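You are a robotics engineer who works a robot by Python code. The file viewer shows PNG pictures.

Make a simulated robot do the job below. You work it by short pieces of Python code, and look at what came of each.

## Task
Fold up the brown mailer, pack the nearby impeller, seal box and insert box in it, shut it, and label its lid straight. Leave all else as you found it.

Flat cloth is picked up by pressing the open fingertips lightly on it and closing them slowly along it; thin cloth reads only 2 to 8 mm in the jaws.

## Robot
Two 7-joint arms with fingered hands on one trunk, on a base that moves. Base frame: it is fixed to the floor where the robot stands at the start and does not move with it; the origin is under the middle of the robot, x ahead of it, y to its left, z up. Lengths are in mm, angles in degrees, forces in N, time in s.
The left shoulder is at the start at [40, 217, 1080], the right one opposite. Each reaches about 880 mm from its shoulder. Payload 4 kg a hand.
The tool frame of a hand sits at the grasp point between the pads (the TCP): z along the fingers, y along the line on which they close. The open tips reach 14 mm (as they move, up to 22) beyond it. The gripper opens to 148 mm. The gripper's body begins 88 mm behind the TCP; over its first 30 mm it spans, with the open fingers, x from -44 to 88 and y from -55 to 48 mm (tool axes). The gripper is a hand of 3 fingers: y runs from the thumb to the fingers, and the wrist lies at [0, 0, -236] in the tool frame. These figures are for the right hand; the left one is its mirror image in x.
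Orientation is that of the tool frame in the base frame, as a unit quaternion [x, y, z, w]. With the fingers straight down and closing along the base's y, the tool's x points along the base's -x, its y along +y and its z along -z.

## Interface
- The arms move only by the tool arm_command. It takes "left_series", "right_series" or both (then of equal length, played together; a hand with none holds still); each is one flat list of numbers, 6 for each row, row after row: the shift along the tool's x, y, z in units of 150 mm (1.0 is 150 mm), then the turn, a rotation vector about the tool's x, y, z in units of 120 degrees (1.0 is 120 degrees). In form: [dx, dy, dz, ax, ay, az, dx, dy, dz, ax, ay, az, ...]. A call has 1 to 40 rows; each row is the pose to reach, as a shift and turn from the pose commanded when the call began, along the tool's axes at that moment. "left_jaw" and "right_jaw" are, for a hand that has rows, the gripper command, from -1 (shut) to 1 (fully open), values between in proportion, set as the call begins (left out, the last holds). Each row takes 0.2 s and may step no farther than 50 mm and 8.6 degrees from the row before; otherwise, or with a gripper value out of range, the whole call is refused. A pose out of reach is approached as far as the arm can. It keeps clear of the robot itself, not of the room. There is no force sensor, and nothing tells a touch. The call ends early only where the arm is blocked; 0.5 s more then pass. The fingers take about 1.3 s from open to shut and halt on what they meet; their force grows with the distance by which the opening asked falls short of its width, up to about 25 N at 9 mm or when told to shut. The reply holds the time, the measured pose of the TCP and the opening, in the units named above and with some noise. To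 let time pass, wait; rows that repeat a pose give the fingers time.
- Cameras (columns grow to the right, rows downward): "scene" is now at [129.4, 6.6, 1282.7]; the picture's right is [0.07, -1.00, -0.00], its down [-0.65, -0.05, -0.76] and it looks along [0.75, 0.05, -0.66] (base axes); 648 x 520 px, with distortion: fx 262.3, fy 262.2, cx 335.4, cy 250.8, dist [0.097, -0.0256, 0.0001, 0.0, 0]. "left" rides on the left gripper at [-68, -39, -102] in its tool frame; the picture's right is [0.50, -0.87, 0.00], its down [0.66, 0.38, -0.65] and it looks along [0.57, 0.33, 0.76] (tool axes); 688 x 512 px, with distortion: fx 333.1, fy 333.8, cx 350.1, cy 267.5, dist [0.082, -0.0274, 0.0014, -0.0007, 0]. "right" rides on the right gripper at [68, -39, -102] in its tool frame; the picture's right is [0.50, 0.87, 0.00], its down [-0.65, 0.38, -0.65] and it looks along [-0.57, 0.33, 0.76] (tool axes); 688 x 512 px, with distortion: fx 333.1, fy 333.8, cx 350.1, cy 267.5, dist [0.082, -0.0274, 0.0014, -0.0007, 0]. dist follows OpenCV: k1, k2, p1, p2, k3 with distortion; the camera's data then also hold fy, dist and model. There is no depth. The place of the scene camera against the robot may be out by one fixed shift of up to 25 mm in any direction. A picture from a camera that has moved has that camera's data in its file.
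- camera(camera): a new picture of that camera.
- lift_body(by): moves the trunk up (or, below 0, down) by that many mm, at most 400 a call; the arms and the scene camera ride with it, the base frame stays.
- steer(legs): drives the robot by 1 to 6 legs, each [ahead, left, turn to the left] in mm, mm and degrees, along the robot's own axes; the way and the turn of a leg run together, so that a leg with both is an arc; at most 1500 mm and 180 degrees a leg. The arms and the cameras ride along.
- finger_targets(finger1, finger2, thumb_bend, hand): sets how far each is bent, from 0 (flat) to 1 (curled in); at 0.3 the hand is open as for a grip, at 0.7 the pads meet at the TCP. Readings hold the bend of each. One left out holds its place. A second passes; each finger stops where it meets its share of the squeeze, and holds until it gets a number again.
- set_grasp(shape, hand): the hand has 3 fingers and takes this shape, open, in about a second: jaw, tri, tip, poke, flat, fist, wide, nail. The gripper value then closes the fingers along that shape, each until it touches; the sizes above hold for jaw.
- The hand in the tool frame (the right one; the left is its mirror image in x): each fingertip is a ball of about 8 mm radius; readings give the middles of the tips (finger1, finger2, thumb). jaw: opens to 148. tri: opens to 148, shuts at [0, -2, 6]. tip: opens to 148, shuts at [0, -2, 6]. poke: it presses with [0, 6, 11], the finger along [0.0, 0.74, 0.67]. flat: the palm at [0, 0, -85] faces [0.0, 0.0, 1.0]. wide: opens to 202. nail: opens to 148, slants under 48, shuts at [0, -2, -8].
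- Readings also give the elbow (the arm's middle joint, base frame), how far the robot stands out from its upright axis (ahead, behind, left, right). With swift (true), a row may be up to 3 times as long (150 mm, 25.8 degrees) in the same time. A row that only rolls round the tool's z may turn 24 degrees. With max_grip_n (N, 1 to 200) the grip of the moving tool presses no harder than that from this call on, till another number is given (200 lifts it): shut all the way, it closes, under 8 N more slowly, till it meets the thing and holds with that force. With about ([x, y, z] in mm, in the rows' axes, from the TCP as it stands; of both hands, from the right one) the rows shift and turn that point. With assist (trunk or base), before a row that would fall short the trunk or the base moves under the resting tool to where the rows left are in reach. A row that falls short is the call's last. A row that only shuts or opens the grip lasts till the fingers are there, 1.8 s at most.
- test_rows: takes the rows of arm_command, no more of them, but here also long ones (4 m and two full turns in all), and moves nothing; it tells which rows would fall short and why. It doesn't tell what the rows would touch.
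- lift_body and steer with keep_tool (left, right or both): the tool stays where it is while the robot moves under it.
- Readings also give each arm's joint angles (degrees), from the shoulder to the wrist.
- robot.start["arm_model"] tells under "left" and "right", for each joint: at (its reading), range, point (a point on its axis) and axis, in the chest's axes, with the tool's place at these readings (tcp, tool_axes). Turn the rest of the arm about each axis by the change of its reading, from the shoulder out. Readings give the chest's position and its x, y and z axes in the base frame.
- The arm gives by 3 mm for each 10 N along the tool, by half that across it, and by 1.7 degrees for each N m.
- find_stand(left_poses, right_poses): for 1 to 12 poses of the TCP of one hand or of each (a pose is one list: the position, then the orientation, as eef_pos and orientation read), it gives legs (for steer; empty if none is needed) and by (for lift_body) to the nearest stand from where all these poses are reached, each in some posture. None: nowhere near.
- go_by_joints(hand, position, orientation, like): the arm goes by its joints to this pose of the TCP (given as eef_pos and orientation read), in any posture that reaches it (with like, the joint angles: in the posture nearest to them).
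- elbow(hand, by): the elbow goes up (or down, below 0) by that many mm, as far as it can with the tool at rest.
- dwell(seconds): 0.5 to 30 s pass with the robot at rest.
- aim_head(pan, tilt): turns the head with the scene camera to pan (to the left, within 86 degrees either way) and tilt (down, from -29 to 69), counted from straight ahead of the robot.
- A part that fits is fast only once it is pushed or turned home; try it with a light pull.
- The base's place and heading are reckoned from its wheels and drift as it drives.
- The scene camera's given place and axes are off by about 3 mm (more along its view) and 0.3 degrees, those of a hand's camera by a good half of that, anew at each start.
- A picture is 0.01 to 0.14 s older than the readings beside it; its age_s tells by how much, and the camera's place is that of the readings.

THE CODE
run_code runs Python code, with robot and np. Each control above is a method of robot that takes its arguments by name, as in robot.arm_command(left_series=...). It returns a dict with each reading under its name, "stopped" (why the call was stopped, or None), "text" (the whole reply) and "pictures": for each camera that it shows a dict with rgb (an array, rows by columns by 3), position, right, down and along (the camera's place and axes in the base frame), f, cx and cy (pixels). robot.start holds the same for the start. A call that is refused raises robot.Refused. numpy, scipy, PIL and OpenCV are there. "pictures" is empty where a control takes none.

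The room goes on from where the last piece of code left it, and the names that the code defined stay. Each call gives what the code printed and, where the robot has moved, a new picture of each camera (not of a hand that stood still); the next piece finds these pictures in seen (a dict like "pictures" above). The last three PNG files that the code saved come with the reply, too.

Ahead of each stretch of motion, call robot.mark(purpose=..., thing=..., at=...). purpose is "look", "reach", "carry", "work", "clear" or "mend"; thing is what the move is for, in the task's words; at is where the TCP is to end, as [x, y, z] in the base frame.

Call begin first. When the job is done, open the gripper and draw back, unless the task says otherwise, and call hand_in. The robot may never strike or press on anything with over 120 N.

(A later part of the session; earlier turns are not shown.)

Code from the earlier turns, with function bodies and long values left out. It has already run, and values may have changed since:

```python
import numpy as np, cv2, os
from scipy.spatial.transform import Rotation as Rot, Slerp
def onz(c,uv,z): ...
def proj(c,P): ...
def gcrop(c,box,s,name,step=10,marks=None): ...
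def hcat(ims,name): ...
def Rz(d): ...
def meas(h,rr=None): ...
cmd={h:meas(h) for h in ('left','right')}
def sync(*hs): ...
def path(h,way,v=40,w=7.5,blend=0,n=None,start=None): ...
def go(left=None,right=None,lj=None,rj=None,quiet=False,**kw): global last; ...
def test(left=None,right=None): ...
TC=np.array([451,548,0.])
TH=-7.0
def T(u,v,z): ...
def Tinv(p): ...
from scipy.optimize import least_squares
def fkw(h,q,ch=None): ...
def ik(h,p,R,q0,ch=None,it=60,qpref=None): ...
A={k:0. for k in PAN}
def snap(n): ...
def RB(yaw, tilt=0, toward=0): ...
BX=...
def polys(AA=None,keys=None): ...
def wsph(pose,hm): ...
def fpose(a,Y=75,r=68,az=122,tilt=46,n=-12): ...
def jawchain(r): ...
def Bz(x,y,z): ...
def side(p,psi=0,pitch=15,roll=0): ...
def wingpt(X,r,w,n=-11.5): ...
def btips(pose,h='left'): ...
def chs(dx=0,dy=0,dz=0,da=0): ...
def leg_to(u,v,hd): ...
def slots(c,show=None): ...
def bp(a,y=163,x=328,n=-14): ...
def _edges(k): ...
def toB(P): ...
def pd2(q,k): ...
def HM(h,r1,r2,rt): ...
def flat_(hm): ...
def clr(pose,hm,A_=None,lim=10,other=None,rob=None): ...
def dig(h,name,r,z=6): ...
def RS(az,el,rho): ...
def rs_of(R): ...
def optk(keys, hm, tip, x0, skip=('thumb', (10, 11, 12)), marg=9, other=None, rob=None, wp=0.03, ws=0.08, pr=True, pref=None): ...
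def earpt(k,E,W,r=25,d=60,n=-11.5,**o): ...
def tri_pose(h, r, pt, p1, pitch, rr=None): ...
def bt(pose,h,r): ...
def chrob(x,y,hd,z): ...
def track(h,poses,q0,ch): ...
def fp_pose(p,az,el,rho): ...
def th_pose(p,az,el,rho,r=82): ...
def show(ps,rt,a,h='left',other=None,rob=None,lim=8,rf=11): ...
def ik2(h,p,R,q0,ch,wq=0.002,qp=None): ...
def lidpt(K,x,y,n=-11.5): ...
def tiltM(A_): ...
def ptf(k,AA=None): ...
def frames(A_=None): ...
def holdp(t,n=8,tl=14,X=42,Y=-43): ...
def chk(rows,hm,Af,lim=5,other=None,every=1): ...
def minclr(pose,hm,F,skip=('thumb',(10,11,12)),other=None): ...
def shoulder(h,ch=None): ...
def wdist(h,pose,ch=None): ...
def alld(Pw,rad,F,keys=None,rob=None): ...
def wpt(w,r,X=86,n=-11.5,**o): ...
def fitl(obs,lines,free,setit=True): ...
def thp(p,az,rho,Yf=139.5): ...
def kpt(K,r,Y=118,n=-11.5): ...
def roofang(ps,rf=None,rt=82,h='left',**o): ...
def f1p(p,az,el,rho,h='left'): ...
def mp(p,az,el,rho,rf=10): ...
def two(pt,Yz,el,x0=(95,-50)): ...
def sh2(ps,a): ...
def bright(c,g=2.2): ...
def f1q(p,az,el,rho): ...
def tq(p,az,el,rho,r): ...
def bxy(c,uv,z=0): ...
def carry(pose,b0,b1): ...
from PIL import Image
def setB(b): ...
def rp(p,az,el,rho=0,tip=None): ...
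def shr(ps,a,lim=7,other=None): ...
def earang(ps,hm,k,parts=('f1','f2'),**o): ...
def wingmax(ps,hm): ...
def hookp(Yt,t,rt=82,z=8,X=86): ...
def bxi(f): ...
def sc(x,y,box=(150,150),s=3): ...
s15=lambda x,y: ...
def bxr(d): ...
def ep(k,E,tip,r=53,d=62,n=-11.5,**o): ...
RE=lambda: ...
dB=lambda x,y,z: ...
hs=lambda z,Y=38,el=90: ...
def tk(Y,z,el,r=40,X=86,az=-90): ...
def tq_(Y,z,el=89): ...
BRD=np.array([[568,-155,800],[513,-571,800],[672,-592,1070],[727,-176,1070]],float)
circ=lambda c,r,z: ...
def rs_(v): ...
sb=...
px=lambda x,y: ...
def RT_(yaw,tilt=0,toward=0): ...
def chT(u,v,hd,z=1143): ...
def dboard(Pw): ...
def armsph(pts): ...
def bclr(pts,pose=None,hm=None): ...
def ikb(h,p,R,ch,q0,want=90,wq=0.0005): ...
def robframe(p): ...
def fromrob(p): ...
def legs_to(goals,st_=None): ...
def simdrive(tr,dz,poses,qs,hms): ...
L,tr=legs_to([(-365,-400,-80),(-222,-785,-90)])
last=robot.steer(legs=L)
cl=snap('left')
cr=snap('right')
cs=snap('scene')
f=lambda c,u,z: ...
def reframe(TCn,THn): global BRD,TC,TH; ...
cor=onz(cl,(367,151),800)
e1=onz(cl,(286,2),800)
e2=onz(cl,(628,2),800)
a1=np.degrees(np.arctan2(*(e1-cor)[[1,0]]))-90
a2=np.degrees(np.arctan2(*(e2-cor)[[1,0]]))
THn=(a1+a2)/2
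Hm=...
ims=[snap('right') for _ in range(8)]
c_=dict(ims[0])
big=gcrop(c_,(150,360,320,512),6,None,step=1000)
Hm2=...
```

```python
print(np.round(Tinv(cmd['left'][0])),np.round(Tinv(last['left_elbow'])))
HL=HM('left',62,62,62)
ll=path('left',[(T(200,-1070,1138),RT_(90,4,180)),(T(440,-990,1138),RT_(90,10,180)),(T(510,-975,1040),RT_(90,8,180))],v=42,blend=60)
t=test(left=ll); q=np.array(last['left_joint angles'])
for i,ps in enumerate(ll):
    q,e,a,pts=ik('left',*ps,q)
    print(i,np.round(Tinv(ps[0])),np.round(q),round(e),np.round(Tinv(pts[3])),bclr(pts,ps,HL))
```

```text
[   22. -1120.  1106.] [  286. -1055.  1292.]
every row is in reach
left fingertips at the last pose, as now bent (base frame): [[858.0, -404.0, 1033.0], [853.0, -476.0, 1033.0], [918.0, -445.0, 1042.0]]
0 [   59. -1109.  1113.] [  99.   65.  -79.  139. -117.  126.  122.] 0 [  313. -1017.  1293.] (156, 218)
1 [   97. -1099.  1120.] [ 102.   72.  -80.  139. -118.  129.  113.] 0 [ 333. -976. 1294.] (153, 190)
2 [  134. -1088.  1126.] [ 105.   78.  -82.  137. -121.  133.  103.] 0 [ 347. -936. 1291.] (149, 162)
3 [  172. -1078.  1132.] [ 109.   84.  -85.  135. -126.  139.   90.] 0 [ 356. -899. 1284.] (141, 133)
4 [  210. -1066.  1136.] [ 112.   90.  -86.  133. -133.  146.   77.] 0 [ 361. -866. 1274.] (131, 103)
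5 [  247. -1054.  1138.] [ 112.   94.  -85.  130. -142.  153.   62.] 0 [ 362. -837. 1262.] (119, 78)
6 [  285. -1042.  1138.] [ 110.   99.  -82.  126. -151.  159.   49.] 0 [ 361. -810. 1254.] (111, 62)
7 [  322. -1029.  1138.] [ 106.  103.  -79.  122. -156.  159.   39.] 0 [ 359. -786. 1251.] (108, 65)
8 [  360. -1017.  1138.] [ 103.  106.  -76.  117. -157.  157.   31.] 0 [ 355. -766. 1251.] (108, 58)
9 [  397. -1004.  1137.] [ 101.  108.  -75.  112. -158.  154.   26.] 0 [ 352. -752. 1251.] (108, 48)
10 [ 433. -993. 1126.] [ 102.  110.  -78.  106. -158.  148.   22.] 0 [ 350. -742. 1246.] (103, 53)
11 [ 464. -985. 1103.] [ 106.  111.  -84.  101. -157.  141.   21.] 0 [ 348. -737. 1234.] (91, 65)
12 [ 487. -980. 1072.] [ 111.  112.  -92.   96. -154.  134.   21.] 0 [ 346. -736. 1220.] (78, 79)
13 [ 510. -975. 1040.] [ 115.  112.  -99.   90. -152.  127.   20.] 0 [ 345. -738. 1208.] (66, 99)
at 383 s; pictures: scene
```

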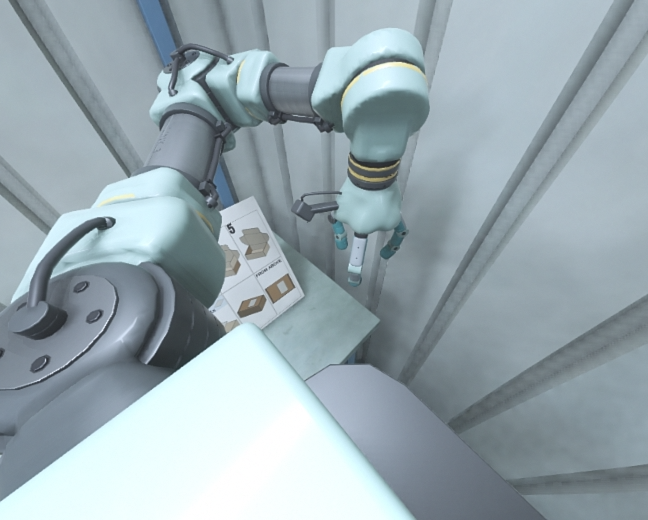

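```python
robot.mark(purpose='reach',thing='insert box',at=T(585,-965,815).tolist())
go(left=ll[:13],lj=0.46)
q=np.array(last['left_joint angles']); print(bclr(fkw('left',q)[2],meas('left'),HL),np.round(Tinv(last['left_elbow'])))
cl=snap('left')
```

```text
left pos [ 851.7 -447.7 1074.2] err [-2.6 -2.   2.3] rot err 0.4 w 106.2 q [  83.5  113.3  -78.    96.7 -133.   113.8   35.9] elb [ 727.6 -177.1 1280.3]
    tips [[825.4, -392.8, 1063.5], [819.1, -498.2, 1063.2], [913.9, -452.7, 1078.2]] bend [0.41, 0.41, 0.42]
clock 387.0 stopped None chest [161.6, -216.1, 1259.7]
(136, 77) [ 342. -721. 1280.]
at 387 s; pictures: scene, left
```

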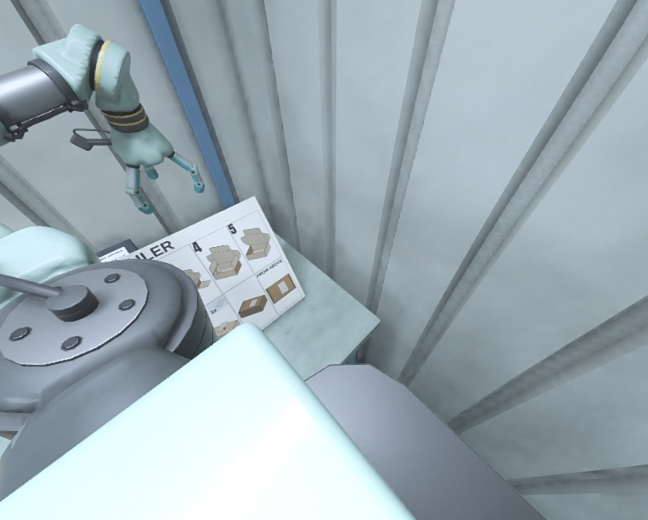

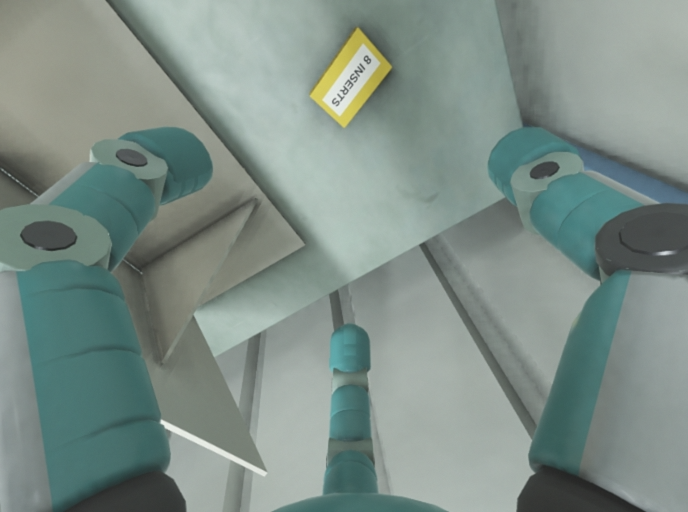

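```python
ims=[snap('left') for _ in range(6)]; cl=dict(ims[0]); cl['rgb']=np.mean([c['rgb'] for c in ims],0).astype(np.uint8); cl_ins=cl
gcrop(cl,(290,10,410,140),7,'a.png',step=1000)
print('board top corner',[f(cl,(267,473),z) for z in (1050,1060,1070,1080)],'plate',f(cl,(304,245),802),'table back',f(cl,(490,2),800),f(cl,(520,120),800),'end',f(cl,(500,201),800),f(cl,(220,356),800))
```

```text
board top corner [[316.6, -1145.9, 1050.0], [331.1, -1128.5, 1060.0], [345.5, -1111.0, 1070.0], [360.0, -1093.6, 1080.0]] plate [379.2, -1115.6, 802.0] table back [669.9, -999.1, 800.0] [673.8, -1120.3, 800.0] end [628.8, -1208.7, 800.0] [147.8, -1214.3, 800.0]
at 387 s; pictures: a.png
```

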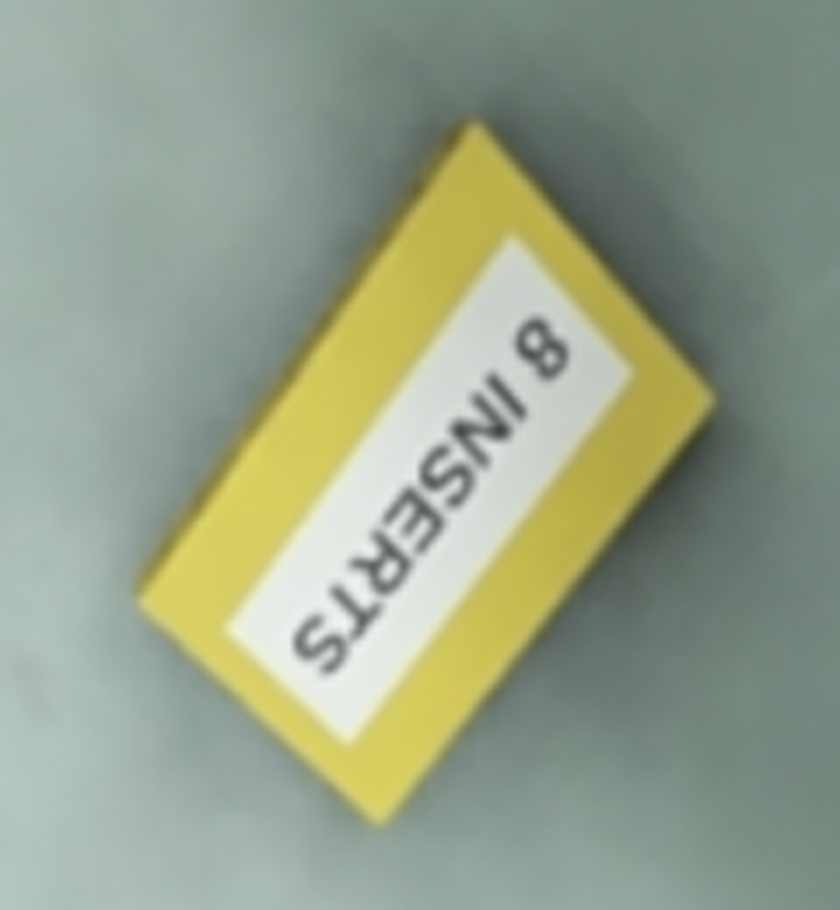

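```python
px=lambda x,y:(290+x/7-.5,10+y/7-.5)
UI=[px(*u) for u in [(476,114),(718,400),(381,830),(134,602)]]
for z in (812,816,820):
    P=np.array([Tinv(onz(cl,u,z)) for u in UI]); print(z,np.round(P[:,:2]).tolist(),P.mean(0),np.linalg.norm(P-np.roll(P,1,0),axis=1),np.degrees(np.arctan2(*(P[0]+P[1]-P[2]-P[3])[[1,0]])))
P=np.array([Tinv(onz(cl,u,816)) for u in UI]); INS=P.mean(0); hI=np.degrees(np.arctan2(*(P[0]+P[1]-P[2]-P[3])[[1,0]]))
GI=(T(*(INS[:2]-12*(Rz(hI-90)@[1.,0,0])[:2]),816),RT_(hI,0))
ll=path('left',[(GI[0]+[-12,0,130],RT_(hI,4,180)),(GI[0]+[0,0,55],GI[1]),GI],v=36,blend=30)
t=test(left=ll); q=np.array(last['left_joint angles'])
for i,ps in enumerate(ll):
    q,e,a,pts=ik('left',*ps,q)
    print(i,np.round(Tinv(ps[0])),np.round(q),round(e),np.round(Tinv(pts[3])),bclr(pts,ps,HL),round(wdist('left',ps)))
```

```text
812 [[554.0, -949.0], [568.0, -993.0], [500.0, -1016.0], [486.0, -972.0]] [ 526.7 -982.5  812. ] [71.8 46.1 71.4 46.2] 18.108163001658706
816 [[553.0, -949.0], [567.0, -992.0], [500.0, -1014.0], [486.0, -971.0]] [ 526.5 -981.8  816. ] [71.  45.6 70.6 45.7] 18.10816300165873
820 [[553.0, -949.0], [566.0, -992.0], [500.0, -1013.0], [486.0, -970.0]] [ 526.4 -981.   820. ] [70.2 45.1 69.8 45.2] 18.108163001658568
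every row is in reach
left fingertips at the last pose, as now bent (base frame): [[933.0, -395.0, 812.0], [830.0, -422.0, 812.0], [904.0, -499.0, 812.0]]
0 [ 490. -979. 1059.] [  84.  113.  -81.   95. -131.  110.   30.] 0 [ 346. -721. 1276.] (133, 73) 482
1 [ 492. -978. 1046.] [  84.  113.  -84.   95. -129.  107.   23.] 0 [ 346. -721. 1274.] (132, 68) 484
2 [ 495. -977. 1033.] [  84.  113.  -86.   94. -127.  103.   17.] 0 [ 346. -722. 1273.] (130, 64) 488
3 [ 497. -976. 1020.] [  84.  113.  -88.   93. -125.  100.   10.] 0 [ 347. -723. 1272.] (129, 62) 492
4 [ 499. -975. 1007.] [  84.  112.  -91.   91. -123.   97.    3.] 0 [ 347. -725. 1270.] (128, 63) 496
5 [ 502. -974.  994.] [  84.  112.  -93.   90. -121.   94.   -4.] 0 [ 348. -728. 1269.] (126, 67) 501
6 [ 504. -974.  981.] [  84.  111.  -95.   89. -119.   91.  -11.] 0 [ 349. -731. 1268.] (122, 74) 506
7 [ 507. -973.  968.] [  84.  110.  -98.   87. -117.   88.  -18.] 0 [ 351. -736. 1266.] (118, 83) 512
8 [ 509. -972.  954.] [  84.  109. -100.   85. -115.   86.  -25.] 0 [ 352. -741. 1264.] (113, 92) 518
9 [ 515. -971.  922.] [  85.  107. -108.   80. -110.   80.  -31.] 0 [ 355. -755. 1256.] (101, 105) 534
10 [ 520. -971.  887.] [  88.  103. -117.   74. -102.   73.  -34.] 0 [ 359. -776. 1247.] (88, 110) 553
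11 [ 523. -970.  852.] [  91.   99. -129.   68.  -91.   64.  -36.] 0 [ 362. -800. 1240.] (77, 107) 569
12 [ 523. -970.  816.] [  93.   93. -144.   63.  -75.   53.  -38.] 0 [ 363. -832. 1235.] (67, 106) 581
at 387 s; pictures: scene
```

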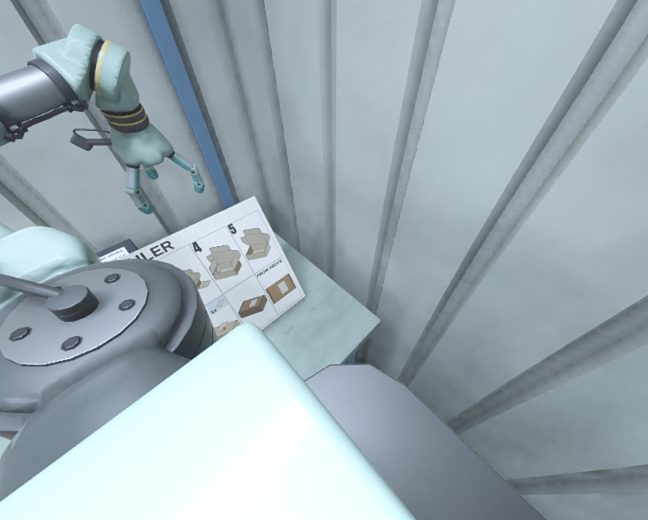

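```python
ay=Rz(hI+90)@[1.,0,0]
GI=(T(*(INS[:2]+20*ay[:2]),815.5),RT_(hI,0))
ll=path('left',[(GI[0]+[-12,0,130],RT_(hI+10,4,180)),(GI[0]+[0,0,50],GI[1])],v=36,w=7.8,blend=30)
last=robot.finger_targets(finger1=0.585,finger2=0.585,thumb_bend=0.41,hand='left')
go(left=ll[:7],quiet=True); q=np.array(last['left_joint angles']); c_=bclr(fkw('left',q)[2],meas('left'),HL); print(c_)
if c_[0]>70:
    go(left=ll[7:]); q=np.array(last['left_joint angles']); print(bclr(fkw('left',q)[2],meas('left'),HL),np.round(Tinv(last['left_elbow'])),last['left_fingertips'])
cl=snap('left'); axw=Rz(TH+hI+90)@[1.,0,0]
gcrop(cl,(150,0,550,350),2.5,'a.png',step=1000,marks=[(sb(T(*INS[:2],800),axw,45.6,71,16),(255,0,0))])
```

```text
(113, 83)
left pos [ 885.5 -429.8  867.4] err [-3.   1.1  1.9] rot err 0.2 w 66.7 q [  89.7  103.5 -122.1   72.   -97.9   69.5  -35.3] elb [ 738.6 -232.5 1239.9]
    tips [[907.4, -408.4, 861.4], [856.1, -421.3, 861.9], [900.2, -490.4, 861.7]] bend [0.58, 0.58, 0.42]
clock 391.2 stopped None chest [162.2, -215.6, 1255.9]
(79, 105) [ 357. -775. 1240.] [[-26.5, 15.3, 6.0], [26.4, 15.5, 5.5], [0.8, -62.3, 5.8]]
at 391 s; pictures: scene, left, a.png
```

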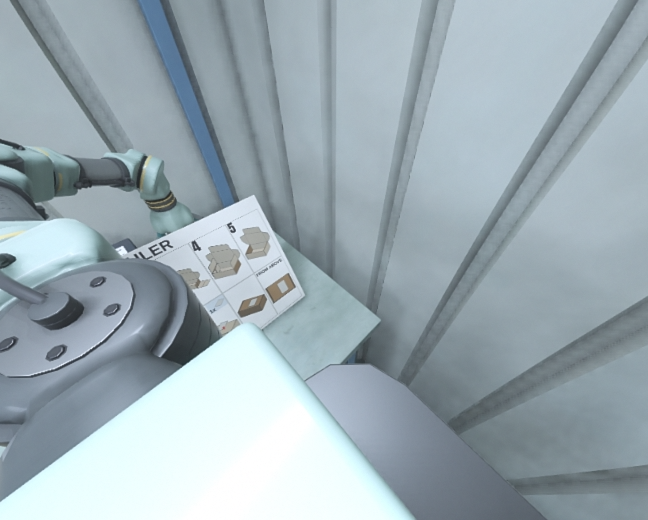

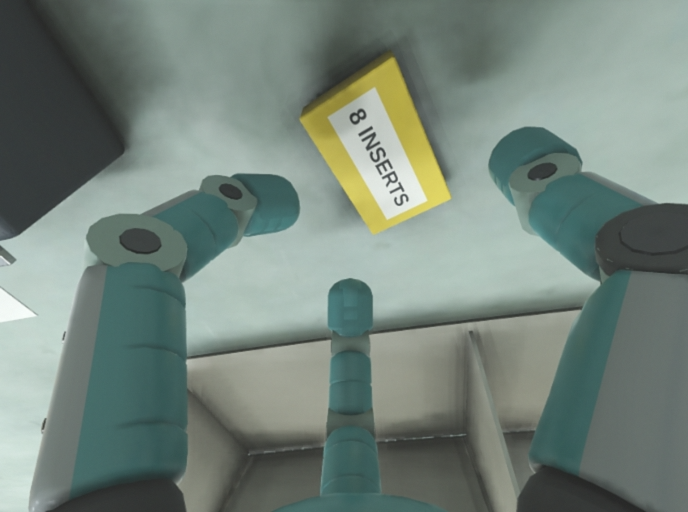

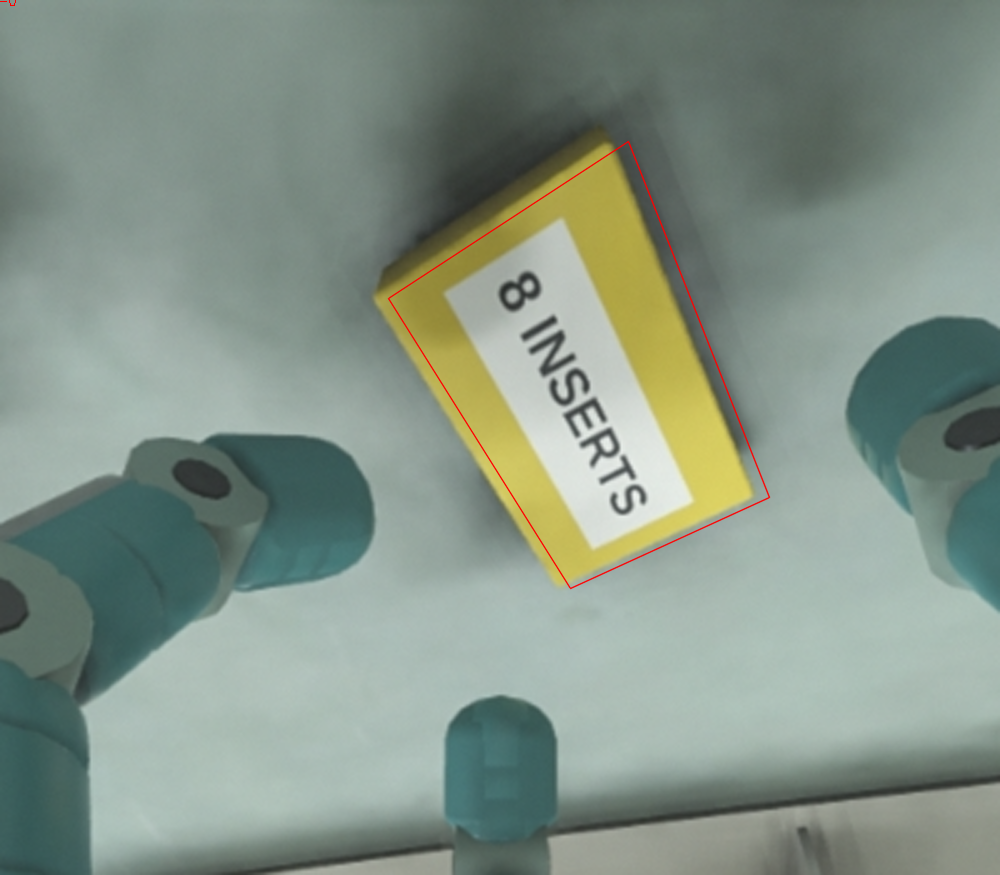

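```python
cl_d1=cl
px=lambda x,y:(150+x/2.5-.5,y/2.5-.5)
U=[px(*u) for u in [(372,297),(612,142),(754,494),(556,590)]]
b_=[Tinv(onz(cl,px(*u),800)) for u in [(385,268),(603,127)]]; print(np.round(b_,1).tolist())
for z in (810,812,814,816):
    P=np.array([Tinv(onz(cl,u,z)) for u in U]); print(z,np.round(P[:2,:2],1).tolist(),P.mean(0),np.linalg.norm(P-np.roll(P,1,0),axis=1))
P=np.array([onz(cl,u,813) for u in U]); c_=P.mean(0); err=meas('left')[0]-cmd['left'][0]; print(err)
GI=(np.r_[(c_+20*axw)[:2],814.6]-err*[0.8,0.8,0.6],GI[1]); print(GI[0]-cmd['left'][0])
dn=[(GI[0]+[0,0,z],GI[1]) for z in (28,12,3,0)]
go(left=dn); print(bclr(fkw('left',np.array(last['left_joint angles']))[2]))
```

```text
[[554.1, -947.0, 800.0], [567.5, -989.9, 800.0]]
810 [[552.4, -945.0], [566.8, -990.3]] [ 524.7 -978.9  810. ] [74.1 47.5 72.7 48. ]
812 [[552.9, -945.4], [567.2, -990.2]] [ 525.6 -978.9  812. ] [73.1 47.  71.8 47.4]
814 [[553.5, -945.8], [567.6, -990.0]] [ 526.5 -978.9  814. ] [72.2 46.4 70.9 46.8]
816 [[554.0, -946.3], [567.9, -989.9]] [ 527.3 -978.9  816. ] [71.3 45.8 70.  46.2]
[-3.   1.1  1.9]
[  2.1   2.1 -52. ]
left pos [ 889.7 -429.5  814.7] err [-0.9 -0.7  1.2] rot err 0.3 w 66.7 q [  89.4   95.5 -139.9   64.8  -76.6   53.   -37.7] elb [ 738.6 -277.5 1237.7]
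    tips [[911.5, -408.1, 808.7], [860.3, -421.1, 809.2], [904.5, -490.0, 809.0]] bend [0.58, 0.58, 0.42]
clock 392.3 stopped None chest [160.8, -216.1, 1259.1]
67
at 392 s; pictures: scene, left
```

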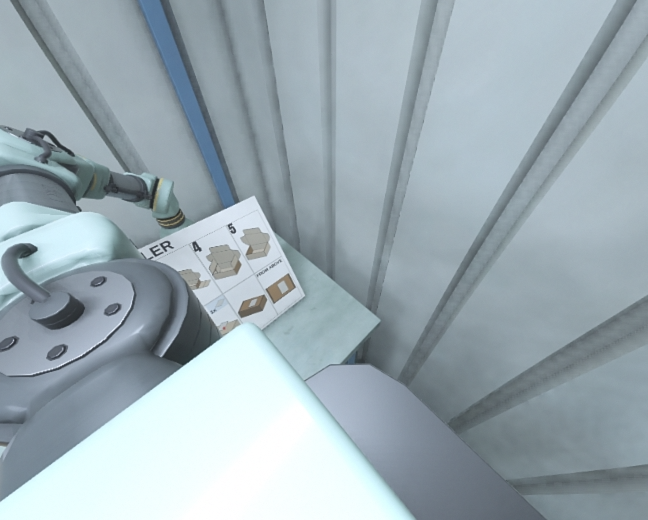

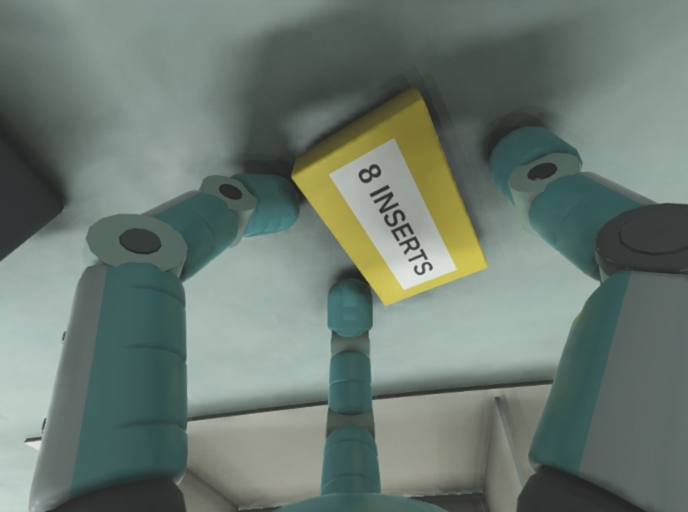

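```python
last=robot.finger_targets(finger1=0.63,finger2=0.63,thumb_bend=0.58,hand='left'); print(last['left_fingertips'],last['left_gripper_width'],last['left_bend'])
robot.mark(purpose='carry',thing='insert box',at=Bz(130,0,15).tolist())
go(left=[(GI[0]+[0,0,z],GI[1]) for z in (5,16,40)]); print(last['left_fingertips'])
```

```text
[[-21.4, 16.8, 7.4], [21.6, 16.4, 8.3], [0.0, -39.1, 7.1]] 44.6 [0.59, 0.59, 0.55]
left pos [ 889.1 -428.3  854.5] err [-1.5  0.5  1. ] rot err 0.3 w 44.2 q [  82.1  100.8 -121.9   69.9  -89.4   62.7  -35.7] elb [ 736.4 -248.7 1247.6]
    tips [[907.8, -404.4, 845.7], [858.8, -415.0, 845.3], [897.9, -462.5, 847.6]] bend [0.57, 0.56, 0.56]
clock 394.4 stopped None chest [161.6, -216.1, 1257.9]
[[-24.0, 18.6, 8.8], [26.1, 20.4, 9.0], [-0.1, -35.3, 7.1]]
at 394 s; pictures: scene, left
```

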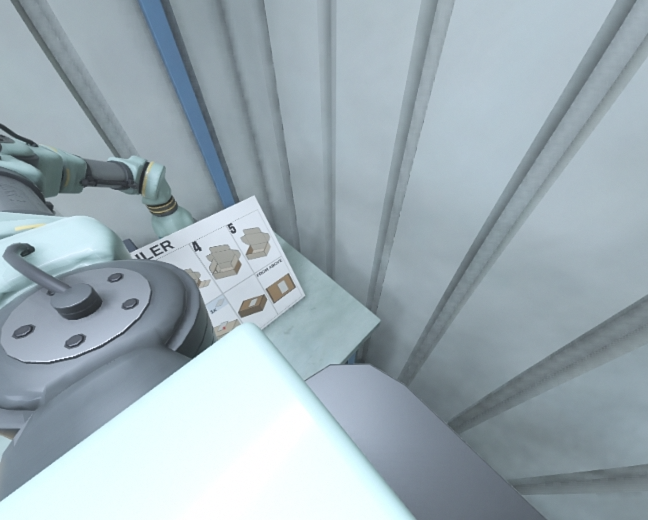

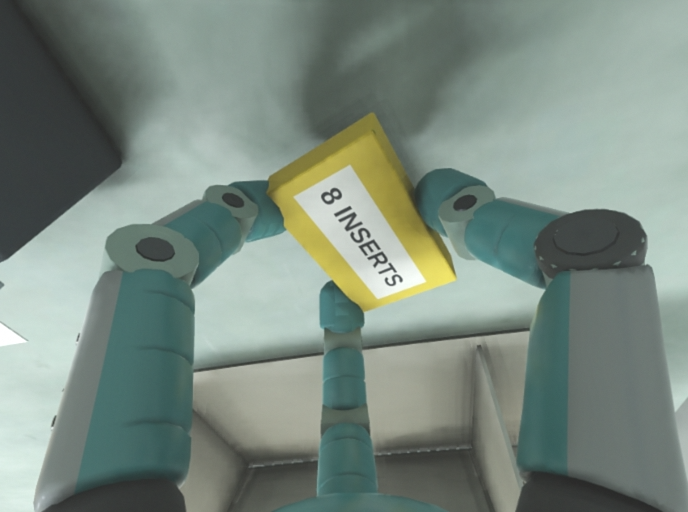

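```python
c1=snap('left'); last=robot.dwell(seconds=2); c2=snap('left'); print(last['left_fingertips'],last['left_bend'],last['left_gripper_width'])
hcat([gcrop(c,(220,90,520,350),2,None,step=1000) for c in (c1,c2)],'a.png')
```

```text
[[-24.0, 18.6, 8.8], [26.1, 20.4, 9.0], [-0.1, -35.3, 7.1]] [0.57, 0.56, 0.56] 44.2
at 396 s; pictures: scene, a.png
```

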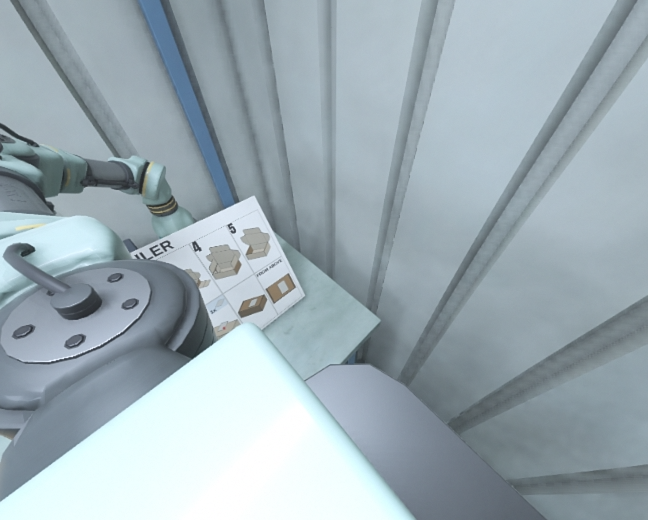

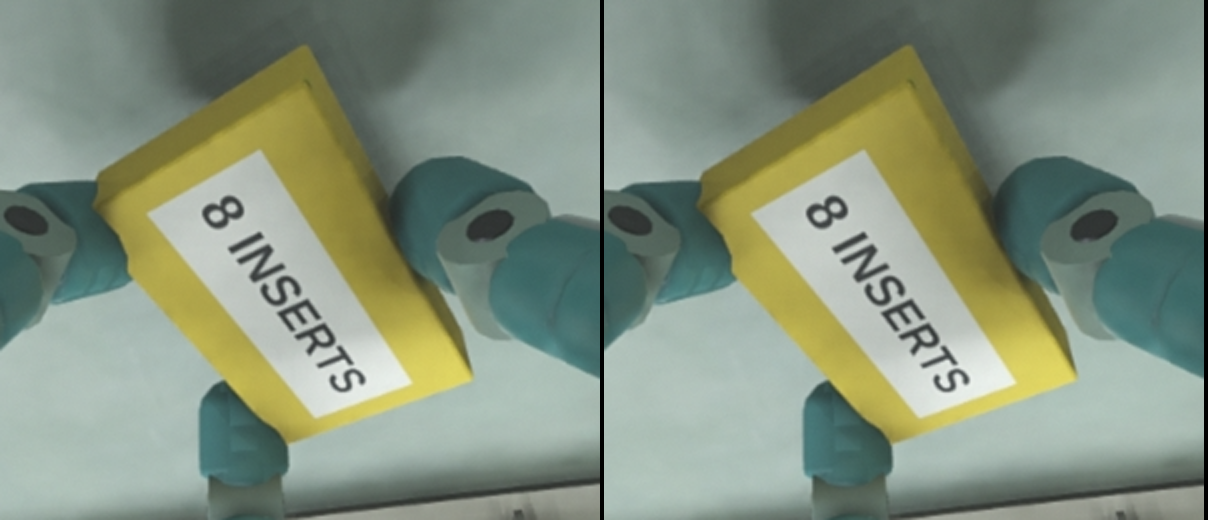

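```python
px=lambda x,y:(220+x/2-.5,90+y/2-.5)
p,R=meas('left')
obsI=[(px(95,206),(-35.7,23.1,0)),(px(309,82),(-35.7,-23.1,0)),(px(473,380),(35.7,-23.1,0)),(px(289,443),(35.7,23.1,0)),(px(305,45),(-35.7,-23.1,14.5)),(px(99,176),(-35.7,23.1,14.5))]
def rs_(v):
    Q=Rot.from_rotvec(np.radians(v[3:6])).as_matrix(); return np.concatenate([proj(c1,np.array([p+R@(v[:3]+Q@np.array(x))]))[0]-u for u,x in obsI])
s=least_squares(rs_,[0,-10,0,0,0,0.]); print(s.x.round(1),s.fun.round(1)); IH=(s.x[:3],Rot.from_rotvec(np.radians(s.x[3:6])).as_matrix())
# items in the mailer (box frame), from the last right-hand picture there
SB=np.array([[37,-8],[90,-8],[90,78],[37,78.]]); IC=np.array([70,-61.])
def d_items(P,rad):
    dx=np.maximum(np.maximum(37-P[:,0],P[:,0]-90),0); dy=np.maximum(np.maximum(-8-P[:,1],P[:,1]-78),0); d1=np.sqrt(dx**2+dy**2+np.maximum(P[:,2]-12.5,0)**2)
    d2=np.hypot(np.maximum(np.linalg.norm(P[:,:2]-IC,axis=1)-33.5,0),np.maximum(P[:,2]-14,0)); return np.minimum(d1,d2)-rad
LP=np.array([IH[0]+IH[1]@[x,y,14.5] for x in np.linspace(-35.7,35.7,9) for y in np.linspace(-23.1,23.1,5)])
hm=HM('left',38,38,48); n_,P_,rad_=flat_(hm); Fr=frames(A); out=[]
for psi in range(-180,180,10):
    Rl=RB(psi)@IH[1].T
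    for X in range(90,146,4):
        for Y in range(-80,81,5):
            pc=Bz(X,Y,14.5); pt=pc-Rl@IH[0]; L_=toB(LP@Rl.T+pt); m1=min(d_items(L_,0).min(),(110-np.abs(L_[:,1])).min(),(170-L_[:,0]).min())
            if m1<2: continue
            W=P_@Rl.T+pt; m2=d_items(toB(W),rad_).min(); m3=min(v.min() for k,v in alld(W,rad_,Fr,keys=['F','K','lid','tuck','IL','IR','RL','RR']).items() if k not in('table','trunk'))
            out.append((round(min(m1,m2,m3),1),psi,X,Y,round(m1),round(m2),round(m3)))
out.sort(reverse=True); seen_=set()
for o in out:
    if o[1] not in seen_ and len(seen_)<12: seen_.add(o[1]); print(o)
```

```text
[ 1.8 -6.8  3.9  3.7  2.  -2.1] [-3.9  2.5 -0.8 -1.9  0.1 -1.7 -1.6  0.   2.2  1.5  3.8 -0.5]
(np.float64(1.4), -90, 130, -20, 4, 1, 2)
(np.float64(1.1), -80, 126, -10, 7, 1, 1)
(np.float64(-0.3), 140, 122, -25, 3, 0, 5)
(np.float64(-2.1), 130, 122, -30, 2, 2, -2)
(np.float64(-3.5), 160, 126, -15, 2, -3, 4)
(np.float64(-5.9), 60, 122, 0, 3, -3, -6)
(np.float64(-6.3), -70, 126, 0, 2, -2, -6)
(np.float64(-6.7), 50, 122, -5, 3, -5, -7)
(np.float64(-7.8), 80, 138, 55, 3, 6, -8)
(np.float64(-7.9), 120, 122, -30, 3, -4, -8)
(np.float64(-8.0), -100, 130, 65, 6, -8, -6)
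(np.float64(-8.0), -110, 122, 5, 4, -8, -6)
at 396 s; pictures: none, as the robot has not moved
```

```python
HLI=HM('left',36,36,45); HLI['load']=np.array([[x,y,10,9] for x in (-30,0,30) for y in (-22,10)],float)
ll=path('left',[(T(515,-960,960),RT_(0,2,180)),(T(490,-955,1090),RT_(-45,6,180)),(T(430,-975,1148),RT_(-70,8,180)),(T(220,-1060,1148),RT_(-115,3,180)),(T(30,-1118,1110),RT_(-150))],v=40,w=7.8,blend=50)
t=test(left=ll); q=np.array(last['left_joint angles'])
for i,ps in enumerate(ll):
    q,e,a,pts=ik('left',*ps,q)
    if i%2==0 or i==len(ll)-1: print(i,np.round(Tinv(ps[0])),np.round(q),round(e),np.round(Tinv(pts[3])),bclr(pts,ps,HLI))
```

```text
every row is in reach
left fingertips at the last pose, as now bent (base frame): [[374.0, -580.0, 1102.0], [419.0, -559.0, 1102.0], [372.0, -521.0, 1104.0]]
0 [ 520. -960.  892.] [  80.  104. -112.   75.  -99.   71.  -41.] 0 [ 359. -770. 1257.] (97, 113)
2 [ 513. -960.  964.] [  75.  110.  -95.   83. -109.   85.  -55.] 0 [ 351. -740. 1280.] (128, 102)
4 [ 505. -958. 1012.] [  71.  113.  -84.   88. -113.   92.  -70.] 0 [ 346. -726. 1299.] (154, 90)
6 [ 497. -956. 1056.] [  66.  116.  -75.   92. -114.   98.  -86.] 0 [ 339. -716. 1319.] (177, 90)
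8 [ 479. -959. 1097.] [  61.  119.  -66.   96. -115.  102.  -99.] 0 [ 332. -708. 1341.] (199, 72)
10 [ 445. -970. 1131.] [  57.  121.  -58.  103. -114.  106. -109.] 0 [ 325. -706. 1361.] (220, 58)
12 [ 390. -991. 1148.] [  54.  120.  -50.  112. -113.  109. -115.] 0 [ 325. -713. 1371.] (230, 55)
14 [  320. -1020.  1148.] [  50.  116.  -41.  122. -112.  113. -117.] 0 [ 336. -741. 1365.] (223, 66)
16 [  249. -1048.  1148.] [  40.  106.  -24.  129. -114.  120. -119.] 0 [ 352. -797. 1345.] (202, 105)
18 [  176. -1073.  1139.] [  -2.  102.   20.  135. -110.  118. -115.] 0 [ 353. -866. 1344.] (202, 156)
20 [  103. -1096.  1125.] [ -25.  116.   35.  138.  -98.   95. -106.] 0 [ 319. -930. 1406.] (262, 208)
22 [   30. -1118.  1110.] [ -38.  129.   45.  138.  -92.   81. -103.] 0 [  268. -1004.  1438.] (297, 262)
at 396 s; pictures: scene
```

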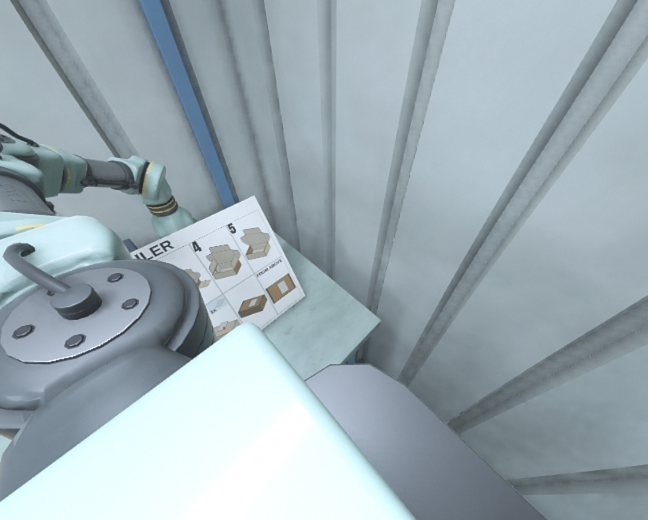

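```python
go(left=ll[:9]); print(last['left_fingertips'])
ims=[snap('left') for _ in range(6)]; cl=dict(ims[0]); cl['rgb']=np.mean([c['rgb'] for c in ims],0).astype(np.uint8); cl_disp=cl
Image.fromarray(cl['rgb']).resize((1376,1024),Image.BICUBIC).save('a.png')
```

```text
left pos [ 844.2 -424.5 1098.4] err [-3.3 -0.1  1.8] rot err 0.2 w 44.2 q [  59.6  119.9  -65.7   97.1 -113.   100.5  -98.7] elb [ 711.2 -161.  1346.7]
    tips [[874.4, -432.1, 1093.0], [845.3, -391.4, 1089.4], [817.3, -446.3, 1088.3]] bend [0.57, 0.56, 0.56]
clock 398.7 stopped None chest [159.9, -215.1, 1256.2]
[[-24.0, 18.6, 8.8], [26.1, 20.4, 9.0], [-0.1, -35.3, 7.1]]
at 399 s; pictures: scene, left, a.png
```

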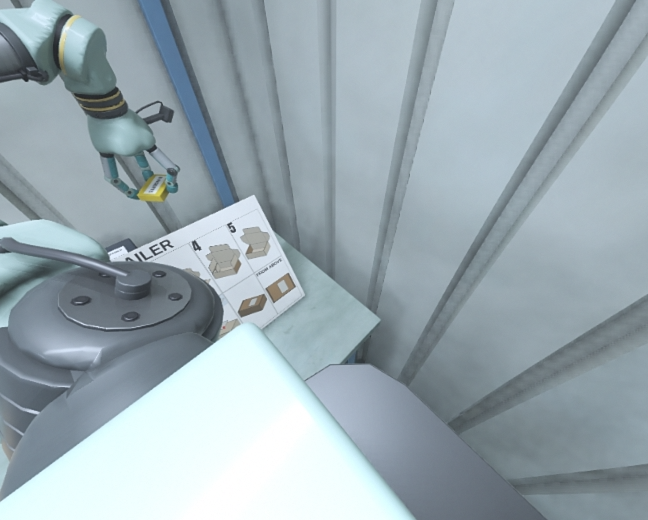

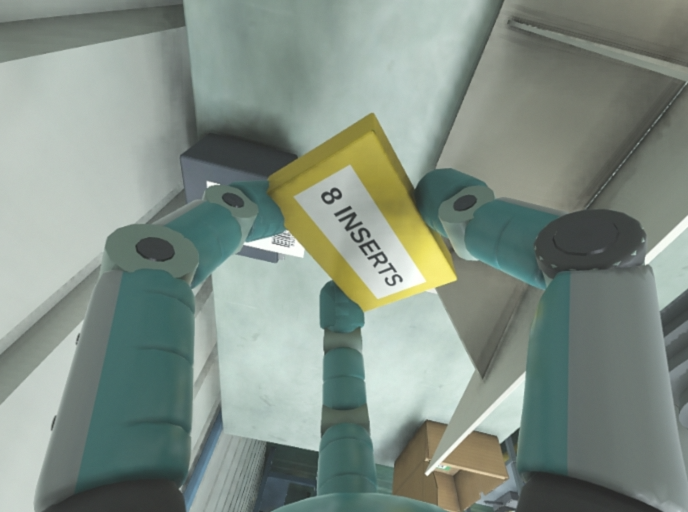

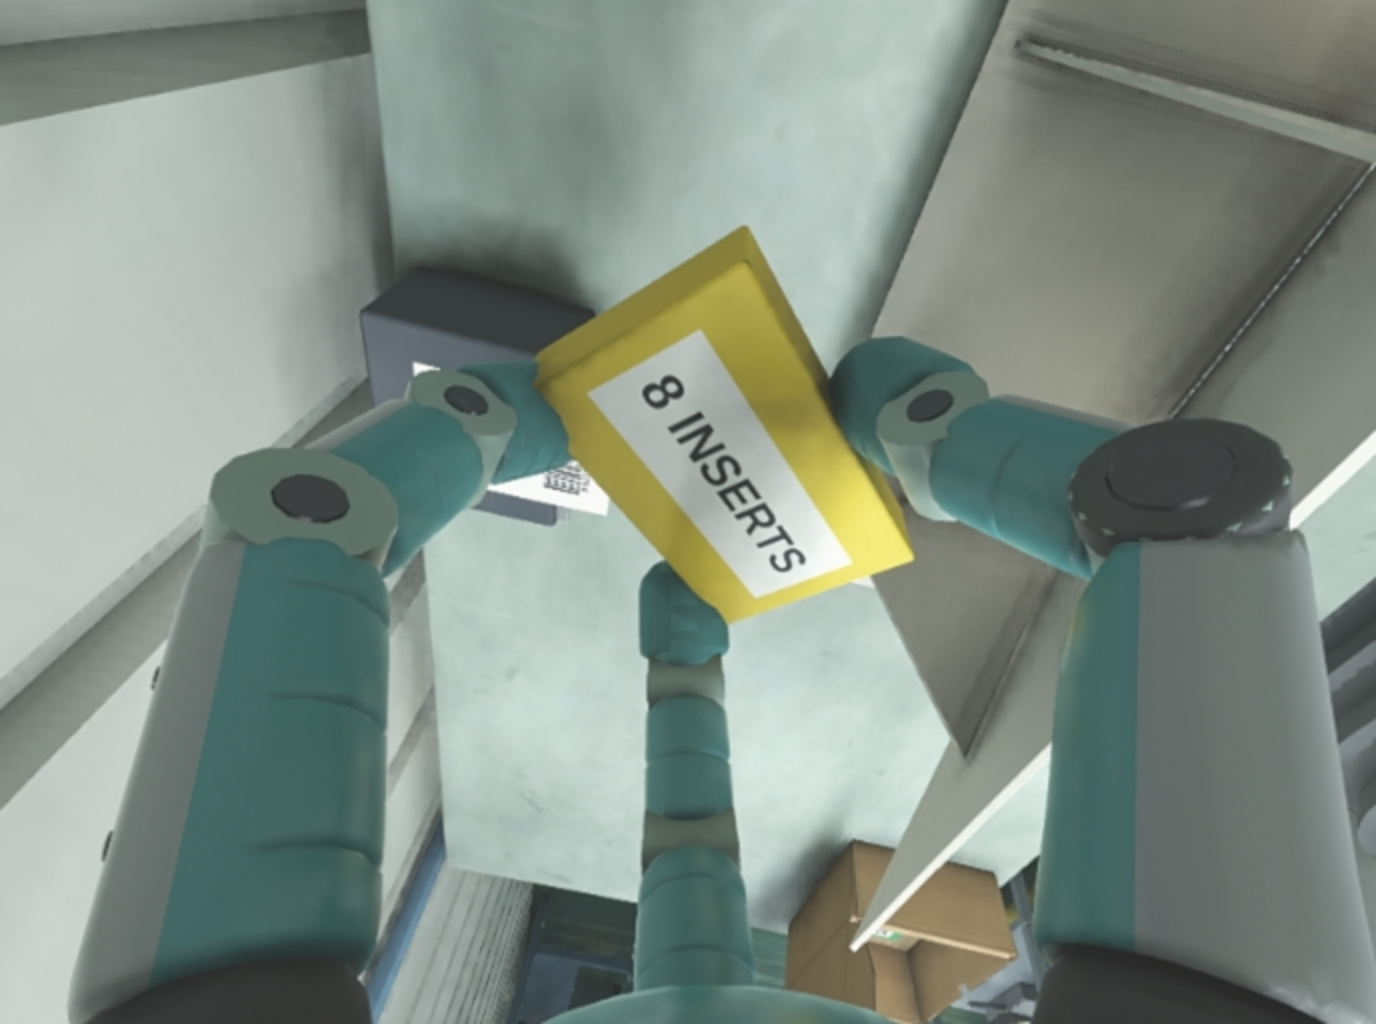

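```python
h2=lambda x,y:(x/2-.25,y/2-.25)
print('bottom',f(cl,h2(418,268),800),f(cl,h2(596,310),800))
for z in (855,862,868): print(z,'top',f(cl,h2(362,310),z),f(cl,h2(555,523),z),'label',f(cl,h2(413,362),z),f(cl,h2(607,516),z))
print('board tl',[f(cl,h2(857,946),z) for z in (1065,1070,1075)],'mailer',f(cl,h2(853,841),800),f(cl,h2(995,872),800))
go(left=ll[9:]); print(last['left_fingertips'],last['stands out'])
L,tr=legs_to([(-385,-430,-80),(-405,-160,0)]); print(L)
simdrive(tr,0,{h:cmd[h] for h in cmd},{h:last[h+'_joint angles'] for h in cmd},{'left':HLI,'right':HM('right',55,55,55)})
```

```text
bottom [664.1, -854.7, 800.0] [555.1, -857.4, 800.0]
855 top [671.7, -847.9, 855.0] [557.7, -726.2, 855.0] label [646.3, -823.6, 855.0] [523.3, -742.8, 855.0]
862 top [667.9, -851.7, 862.0] [556.2, -732.4, 862.0] label [643.0, -827.9, 862.0] [522.5, -748.8, 862.0]
868 top [664.6, -855.0, 868.0] [554.8, -737.8, 868.0] label [640.1, -831.6, 868.0] [521.7, -753.9, 868.0]
board tl [[346.1, -691.5, 1065.0], [351.1, -704.2, 1070.0], [356.0, -716.9, 1075.0]] mailer [187.0, -295.2, 800.0] [17.8, -299.9, 800.0]
left pos [ 386.9 -552.4 1111.6] err [-1.8 -0.5  1.6] rot err 0.3 w 44.3 q [ -34.5  130.3   40.9  139.1  -90.5   77.3 -101.7] elb [ 628.4 -445.2 1453.3]
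    tips [[372.5, -580.8, 1103.1], [419.3, -559.2, 1102.7], [371.7, -521.2, 1105.7]] bend [0.57, 0.56, 0.56]
clock 402.9 stopped None chest [160.1, -218.9, 1260.1]
[[-25.5, 19.1, 8.6], [26.1, 20.4, 9.0], [0.2, -34.7, 5.8]] [414.0, 276.0, 559.0, 573.0]
[[-376.4, -128.5, 10.1], [-205.1, 210.7, 80.0]]
   trunk (71, [-238.0, -756.0], -89)
   leg (164, [-358.0, -234.0], -24)
   left box (118, [-346.0, -291.0], -40)
   left board (268, [-238.0, -756.0], -89)
   left wall (180, [-238.0, -756.0], -89)
   right box (217, [-405.0, -160.0], 0)
   right board (388, [-370.0, -207.0], -16)
   right wall (147, [-238.0, -756.0], -89)
at 403 s; pictures: scene, left
```

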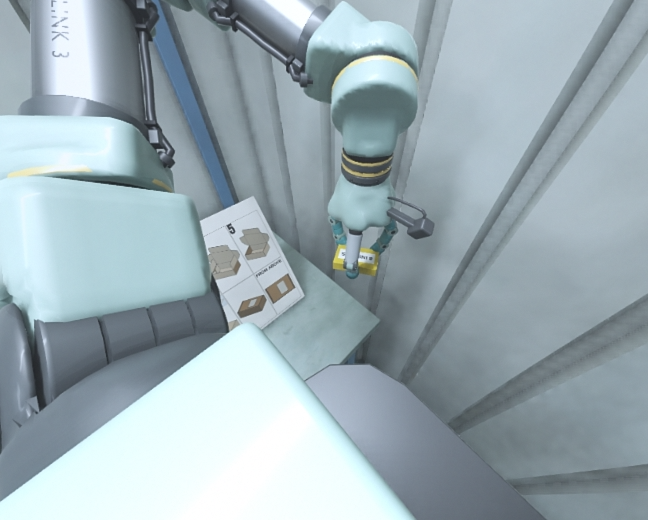

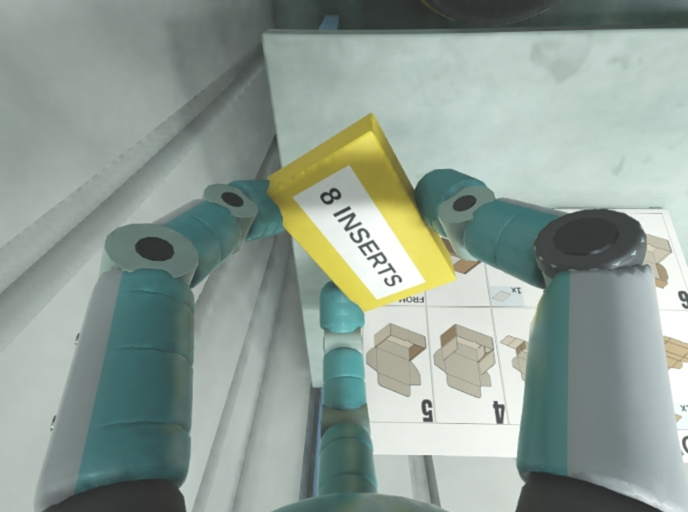

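```python
ch=chT(-405,-160,0,1259); q0=np.array(last['left_joint angles']); p0,R0_,_,_=fkw('left',q0,ch); print(np.round(Tinv(p0)))
PL=(Bz(130,-15,20),RB(-90,8,180))
for tgt,qq in [((T(-30,20,1080),RT_(-90,5,180)),[95,45,-80,135,-115,120,-130]),((T(60,-130,1030),RT_(-90,8,180)),[95,20,-85,115,-120,115,-130])]:
    q1,e,m,pts=ik2('left',*tgt,qq,ch); print('target',np.round(q1),round(e,1),round(m))
    for s_ in np.linspace(0,1,9):
        pp,RR_,pts,_=fkw('left',q0+(q1-q0)*s_,ch); print('  ',np.round(Tinv(pp)),'tilt',round(np.degrees(np.arccos(-RR_[2,2]))),'elb',np.round(Tinv(pts[3])))
print(np.round(ik2('left',*PL,q1,ch)[0]))
```

```text
[ -86.   91. 1115.]
target [  95.   45.  -84.  133. -125.  116. -131.] 0.0 11
   [ -86.   91. 1115.] tilt 1 elb [-205.  323. 1455.]
   [ -87.  159. 1126.] tilt 5 elb [-279.  368. 1434.]
   [ -98.  196. 1116.] tilt 8 elb [-331.  401. 1382.]
   [-102.  198. 1092.] tilt 13 elb [-348.  419. 1316.]
   [ -93.  171. 1068.] tilt 18 elb [-328.  422. 1252.]
   [ -78.  125. 1054.] tilt 21 elb [-276.  409. 1209.]
   [ -61.   76. 1053.] tilt 19 elb [-208.  383. 1199.]
   [ -46.   38. 1062.] tilt 12 elb [-139.  344. 1226.]
   [ -30.   20. 1080.] tilt 5 elb [ -87.  295. 1286.]
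target [  91.   19.  -91.  108. -132.  109. -126.] 0.0 32
   [ -86.   91. 1115.] tilt 1 elb [-205.  323. 1455.]
   [ -69.  167. 1121.] tilt 7 elb [-284.  379. 1415.]
   [ -66.  208. 1097.] tilt 14 elb [-331.  413. 1341.]
   [ -53.  202. 1055.] tilt 21 elb [-333.  422. 1253.]
   [ -27.  150. 1017.] tilt 28 elb [-289.  406. 1176.]
   [  3.  67. 998.] tilt 31 elb [-212.  366. 1134.]
   [ 25. -21. 999.] tilt 27 elb [-125.  306. 1138.]
   [  39.  -91. 1011.] tilt 16 elb [ -51.  231. 1186.]
   [  60. -130. 1030.] tilt 8 elb [  -9.  147. 1265.]
[  70.    3.  -96.   63. -137.   86. -139.]
at 403 s; pictures: none, as the robot has not moved
```

```python
robot.mark(purpose='carry',thing='insert box',at=Bz(130,-15,20).tolist())
last=robot.aim_head(pan=0,tilt=45)
last=robot.steer(legs=L); sync(); print(last['stopped'],last['robot x, y, heading'],Tinv(list(last['robot x, y, heading'][:2])+[0]),last['left_fingertips'])
cs=snap('scene'); cl=snap('left'); cr=snap('right')
tb=[(np.array([T(u,v,800) for u,v in [(680,10),(0,10),(0,-300),(0,-600),(0,-900),(0,-1205)]]),(0,255,0))]
gcrop(cs,(150,130,550,440),2.5,'a.png',step=1000,marks=polys()+tb)
```

```text
None [22.7, 440.6, -6.8] [-403.5 -153.1    0. ] [[-25.5, 19.1, 8.6], [26.1, 20.4, 9.0], [0.2, -34.7, 5.8]]
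at 410 s; pictures: scene, right, left, a.png
```

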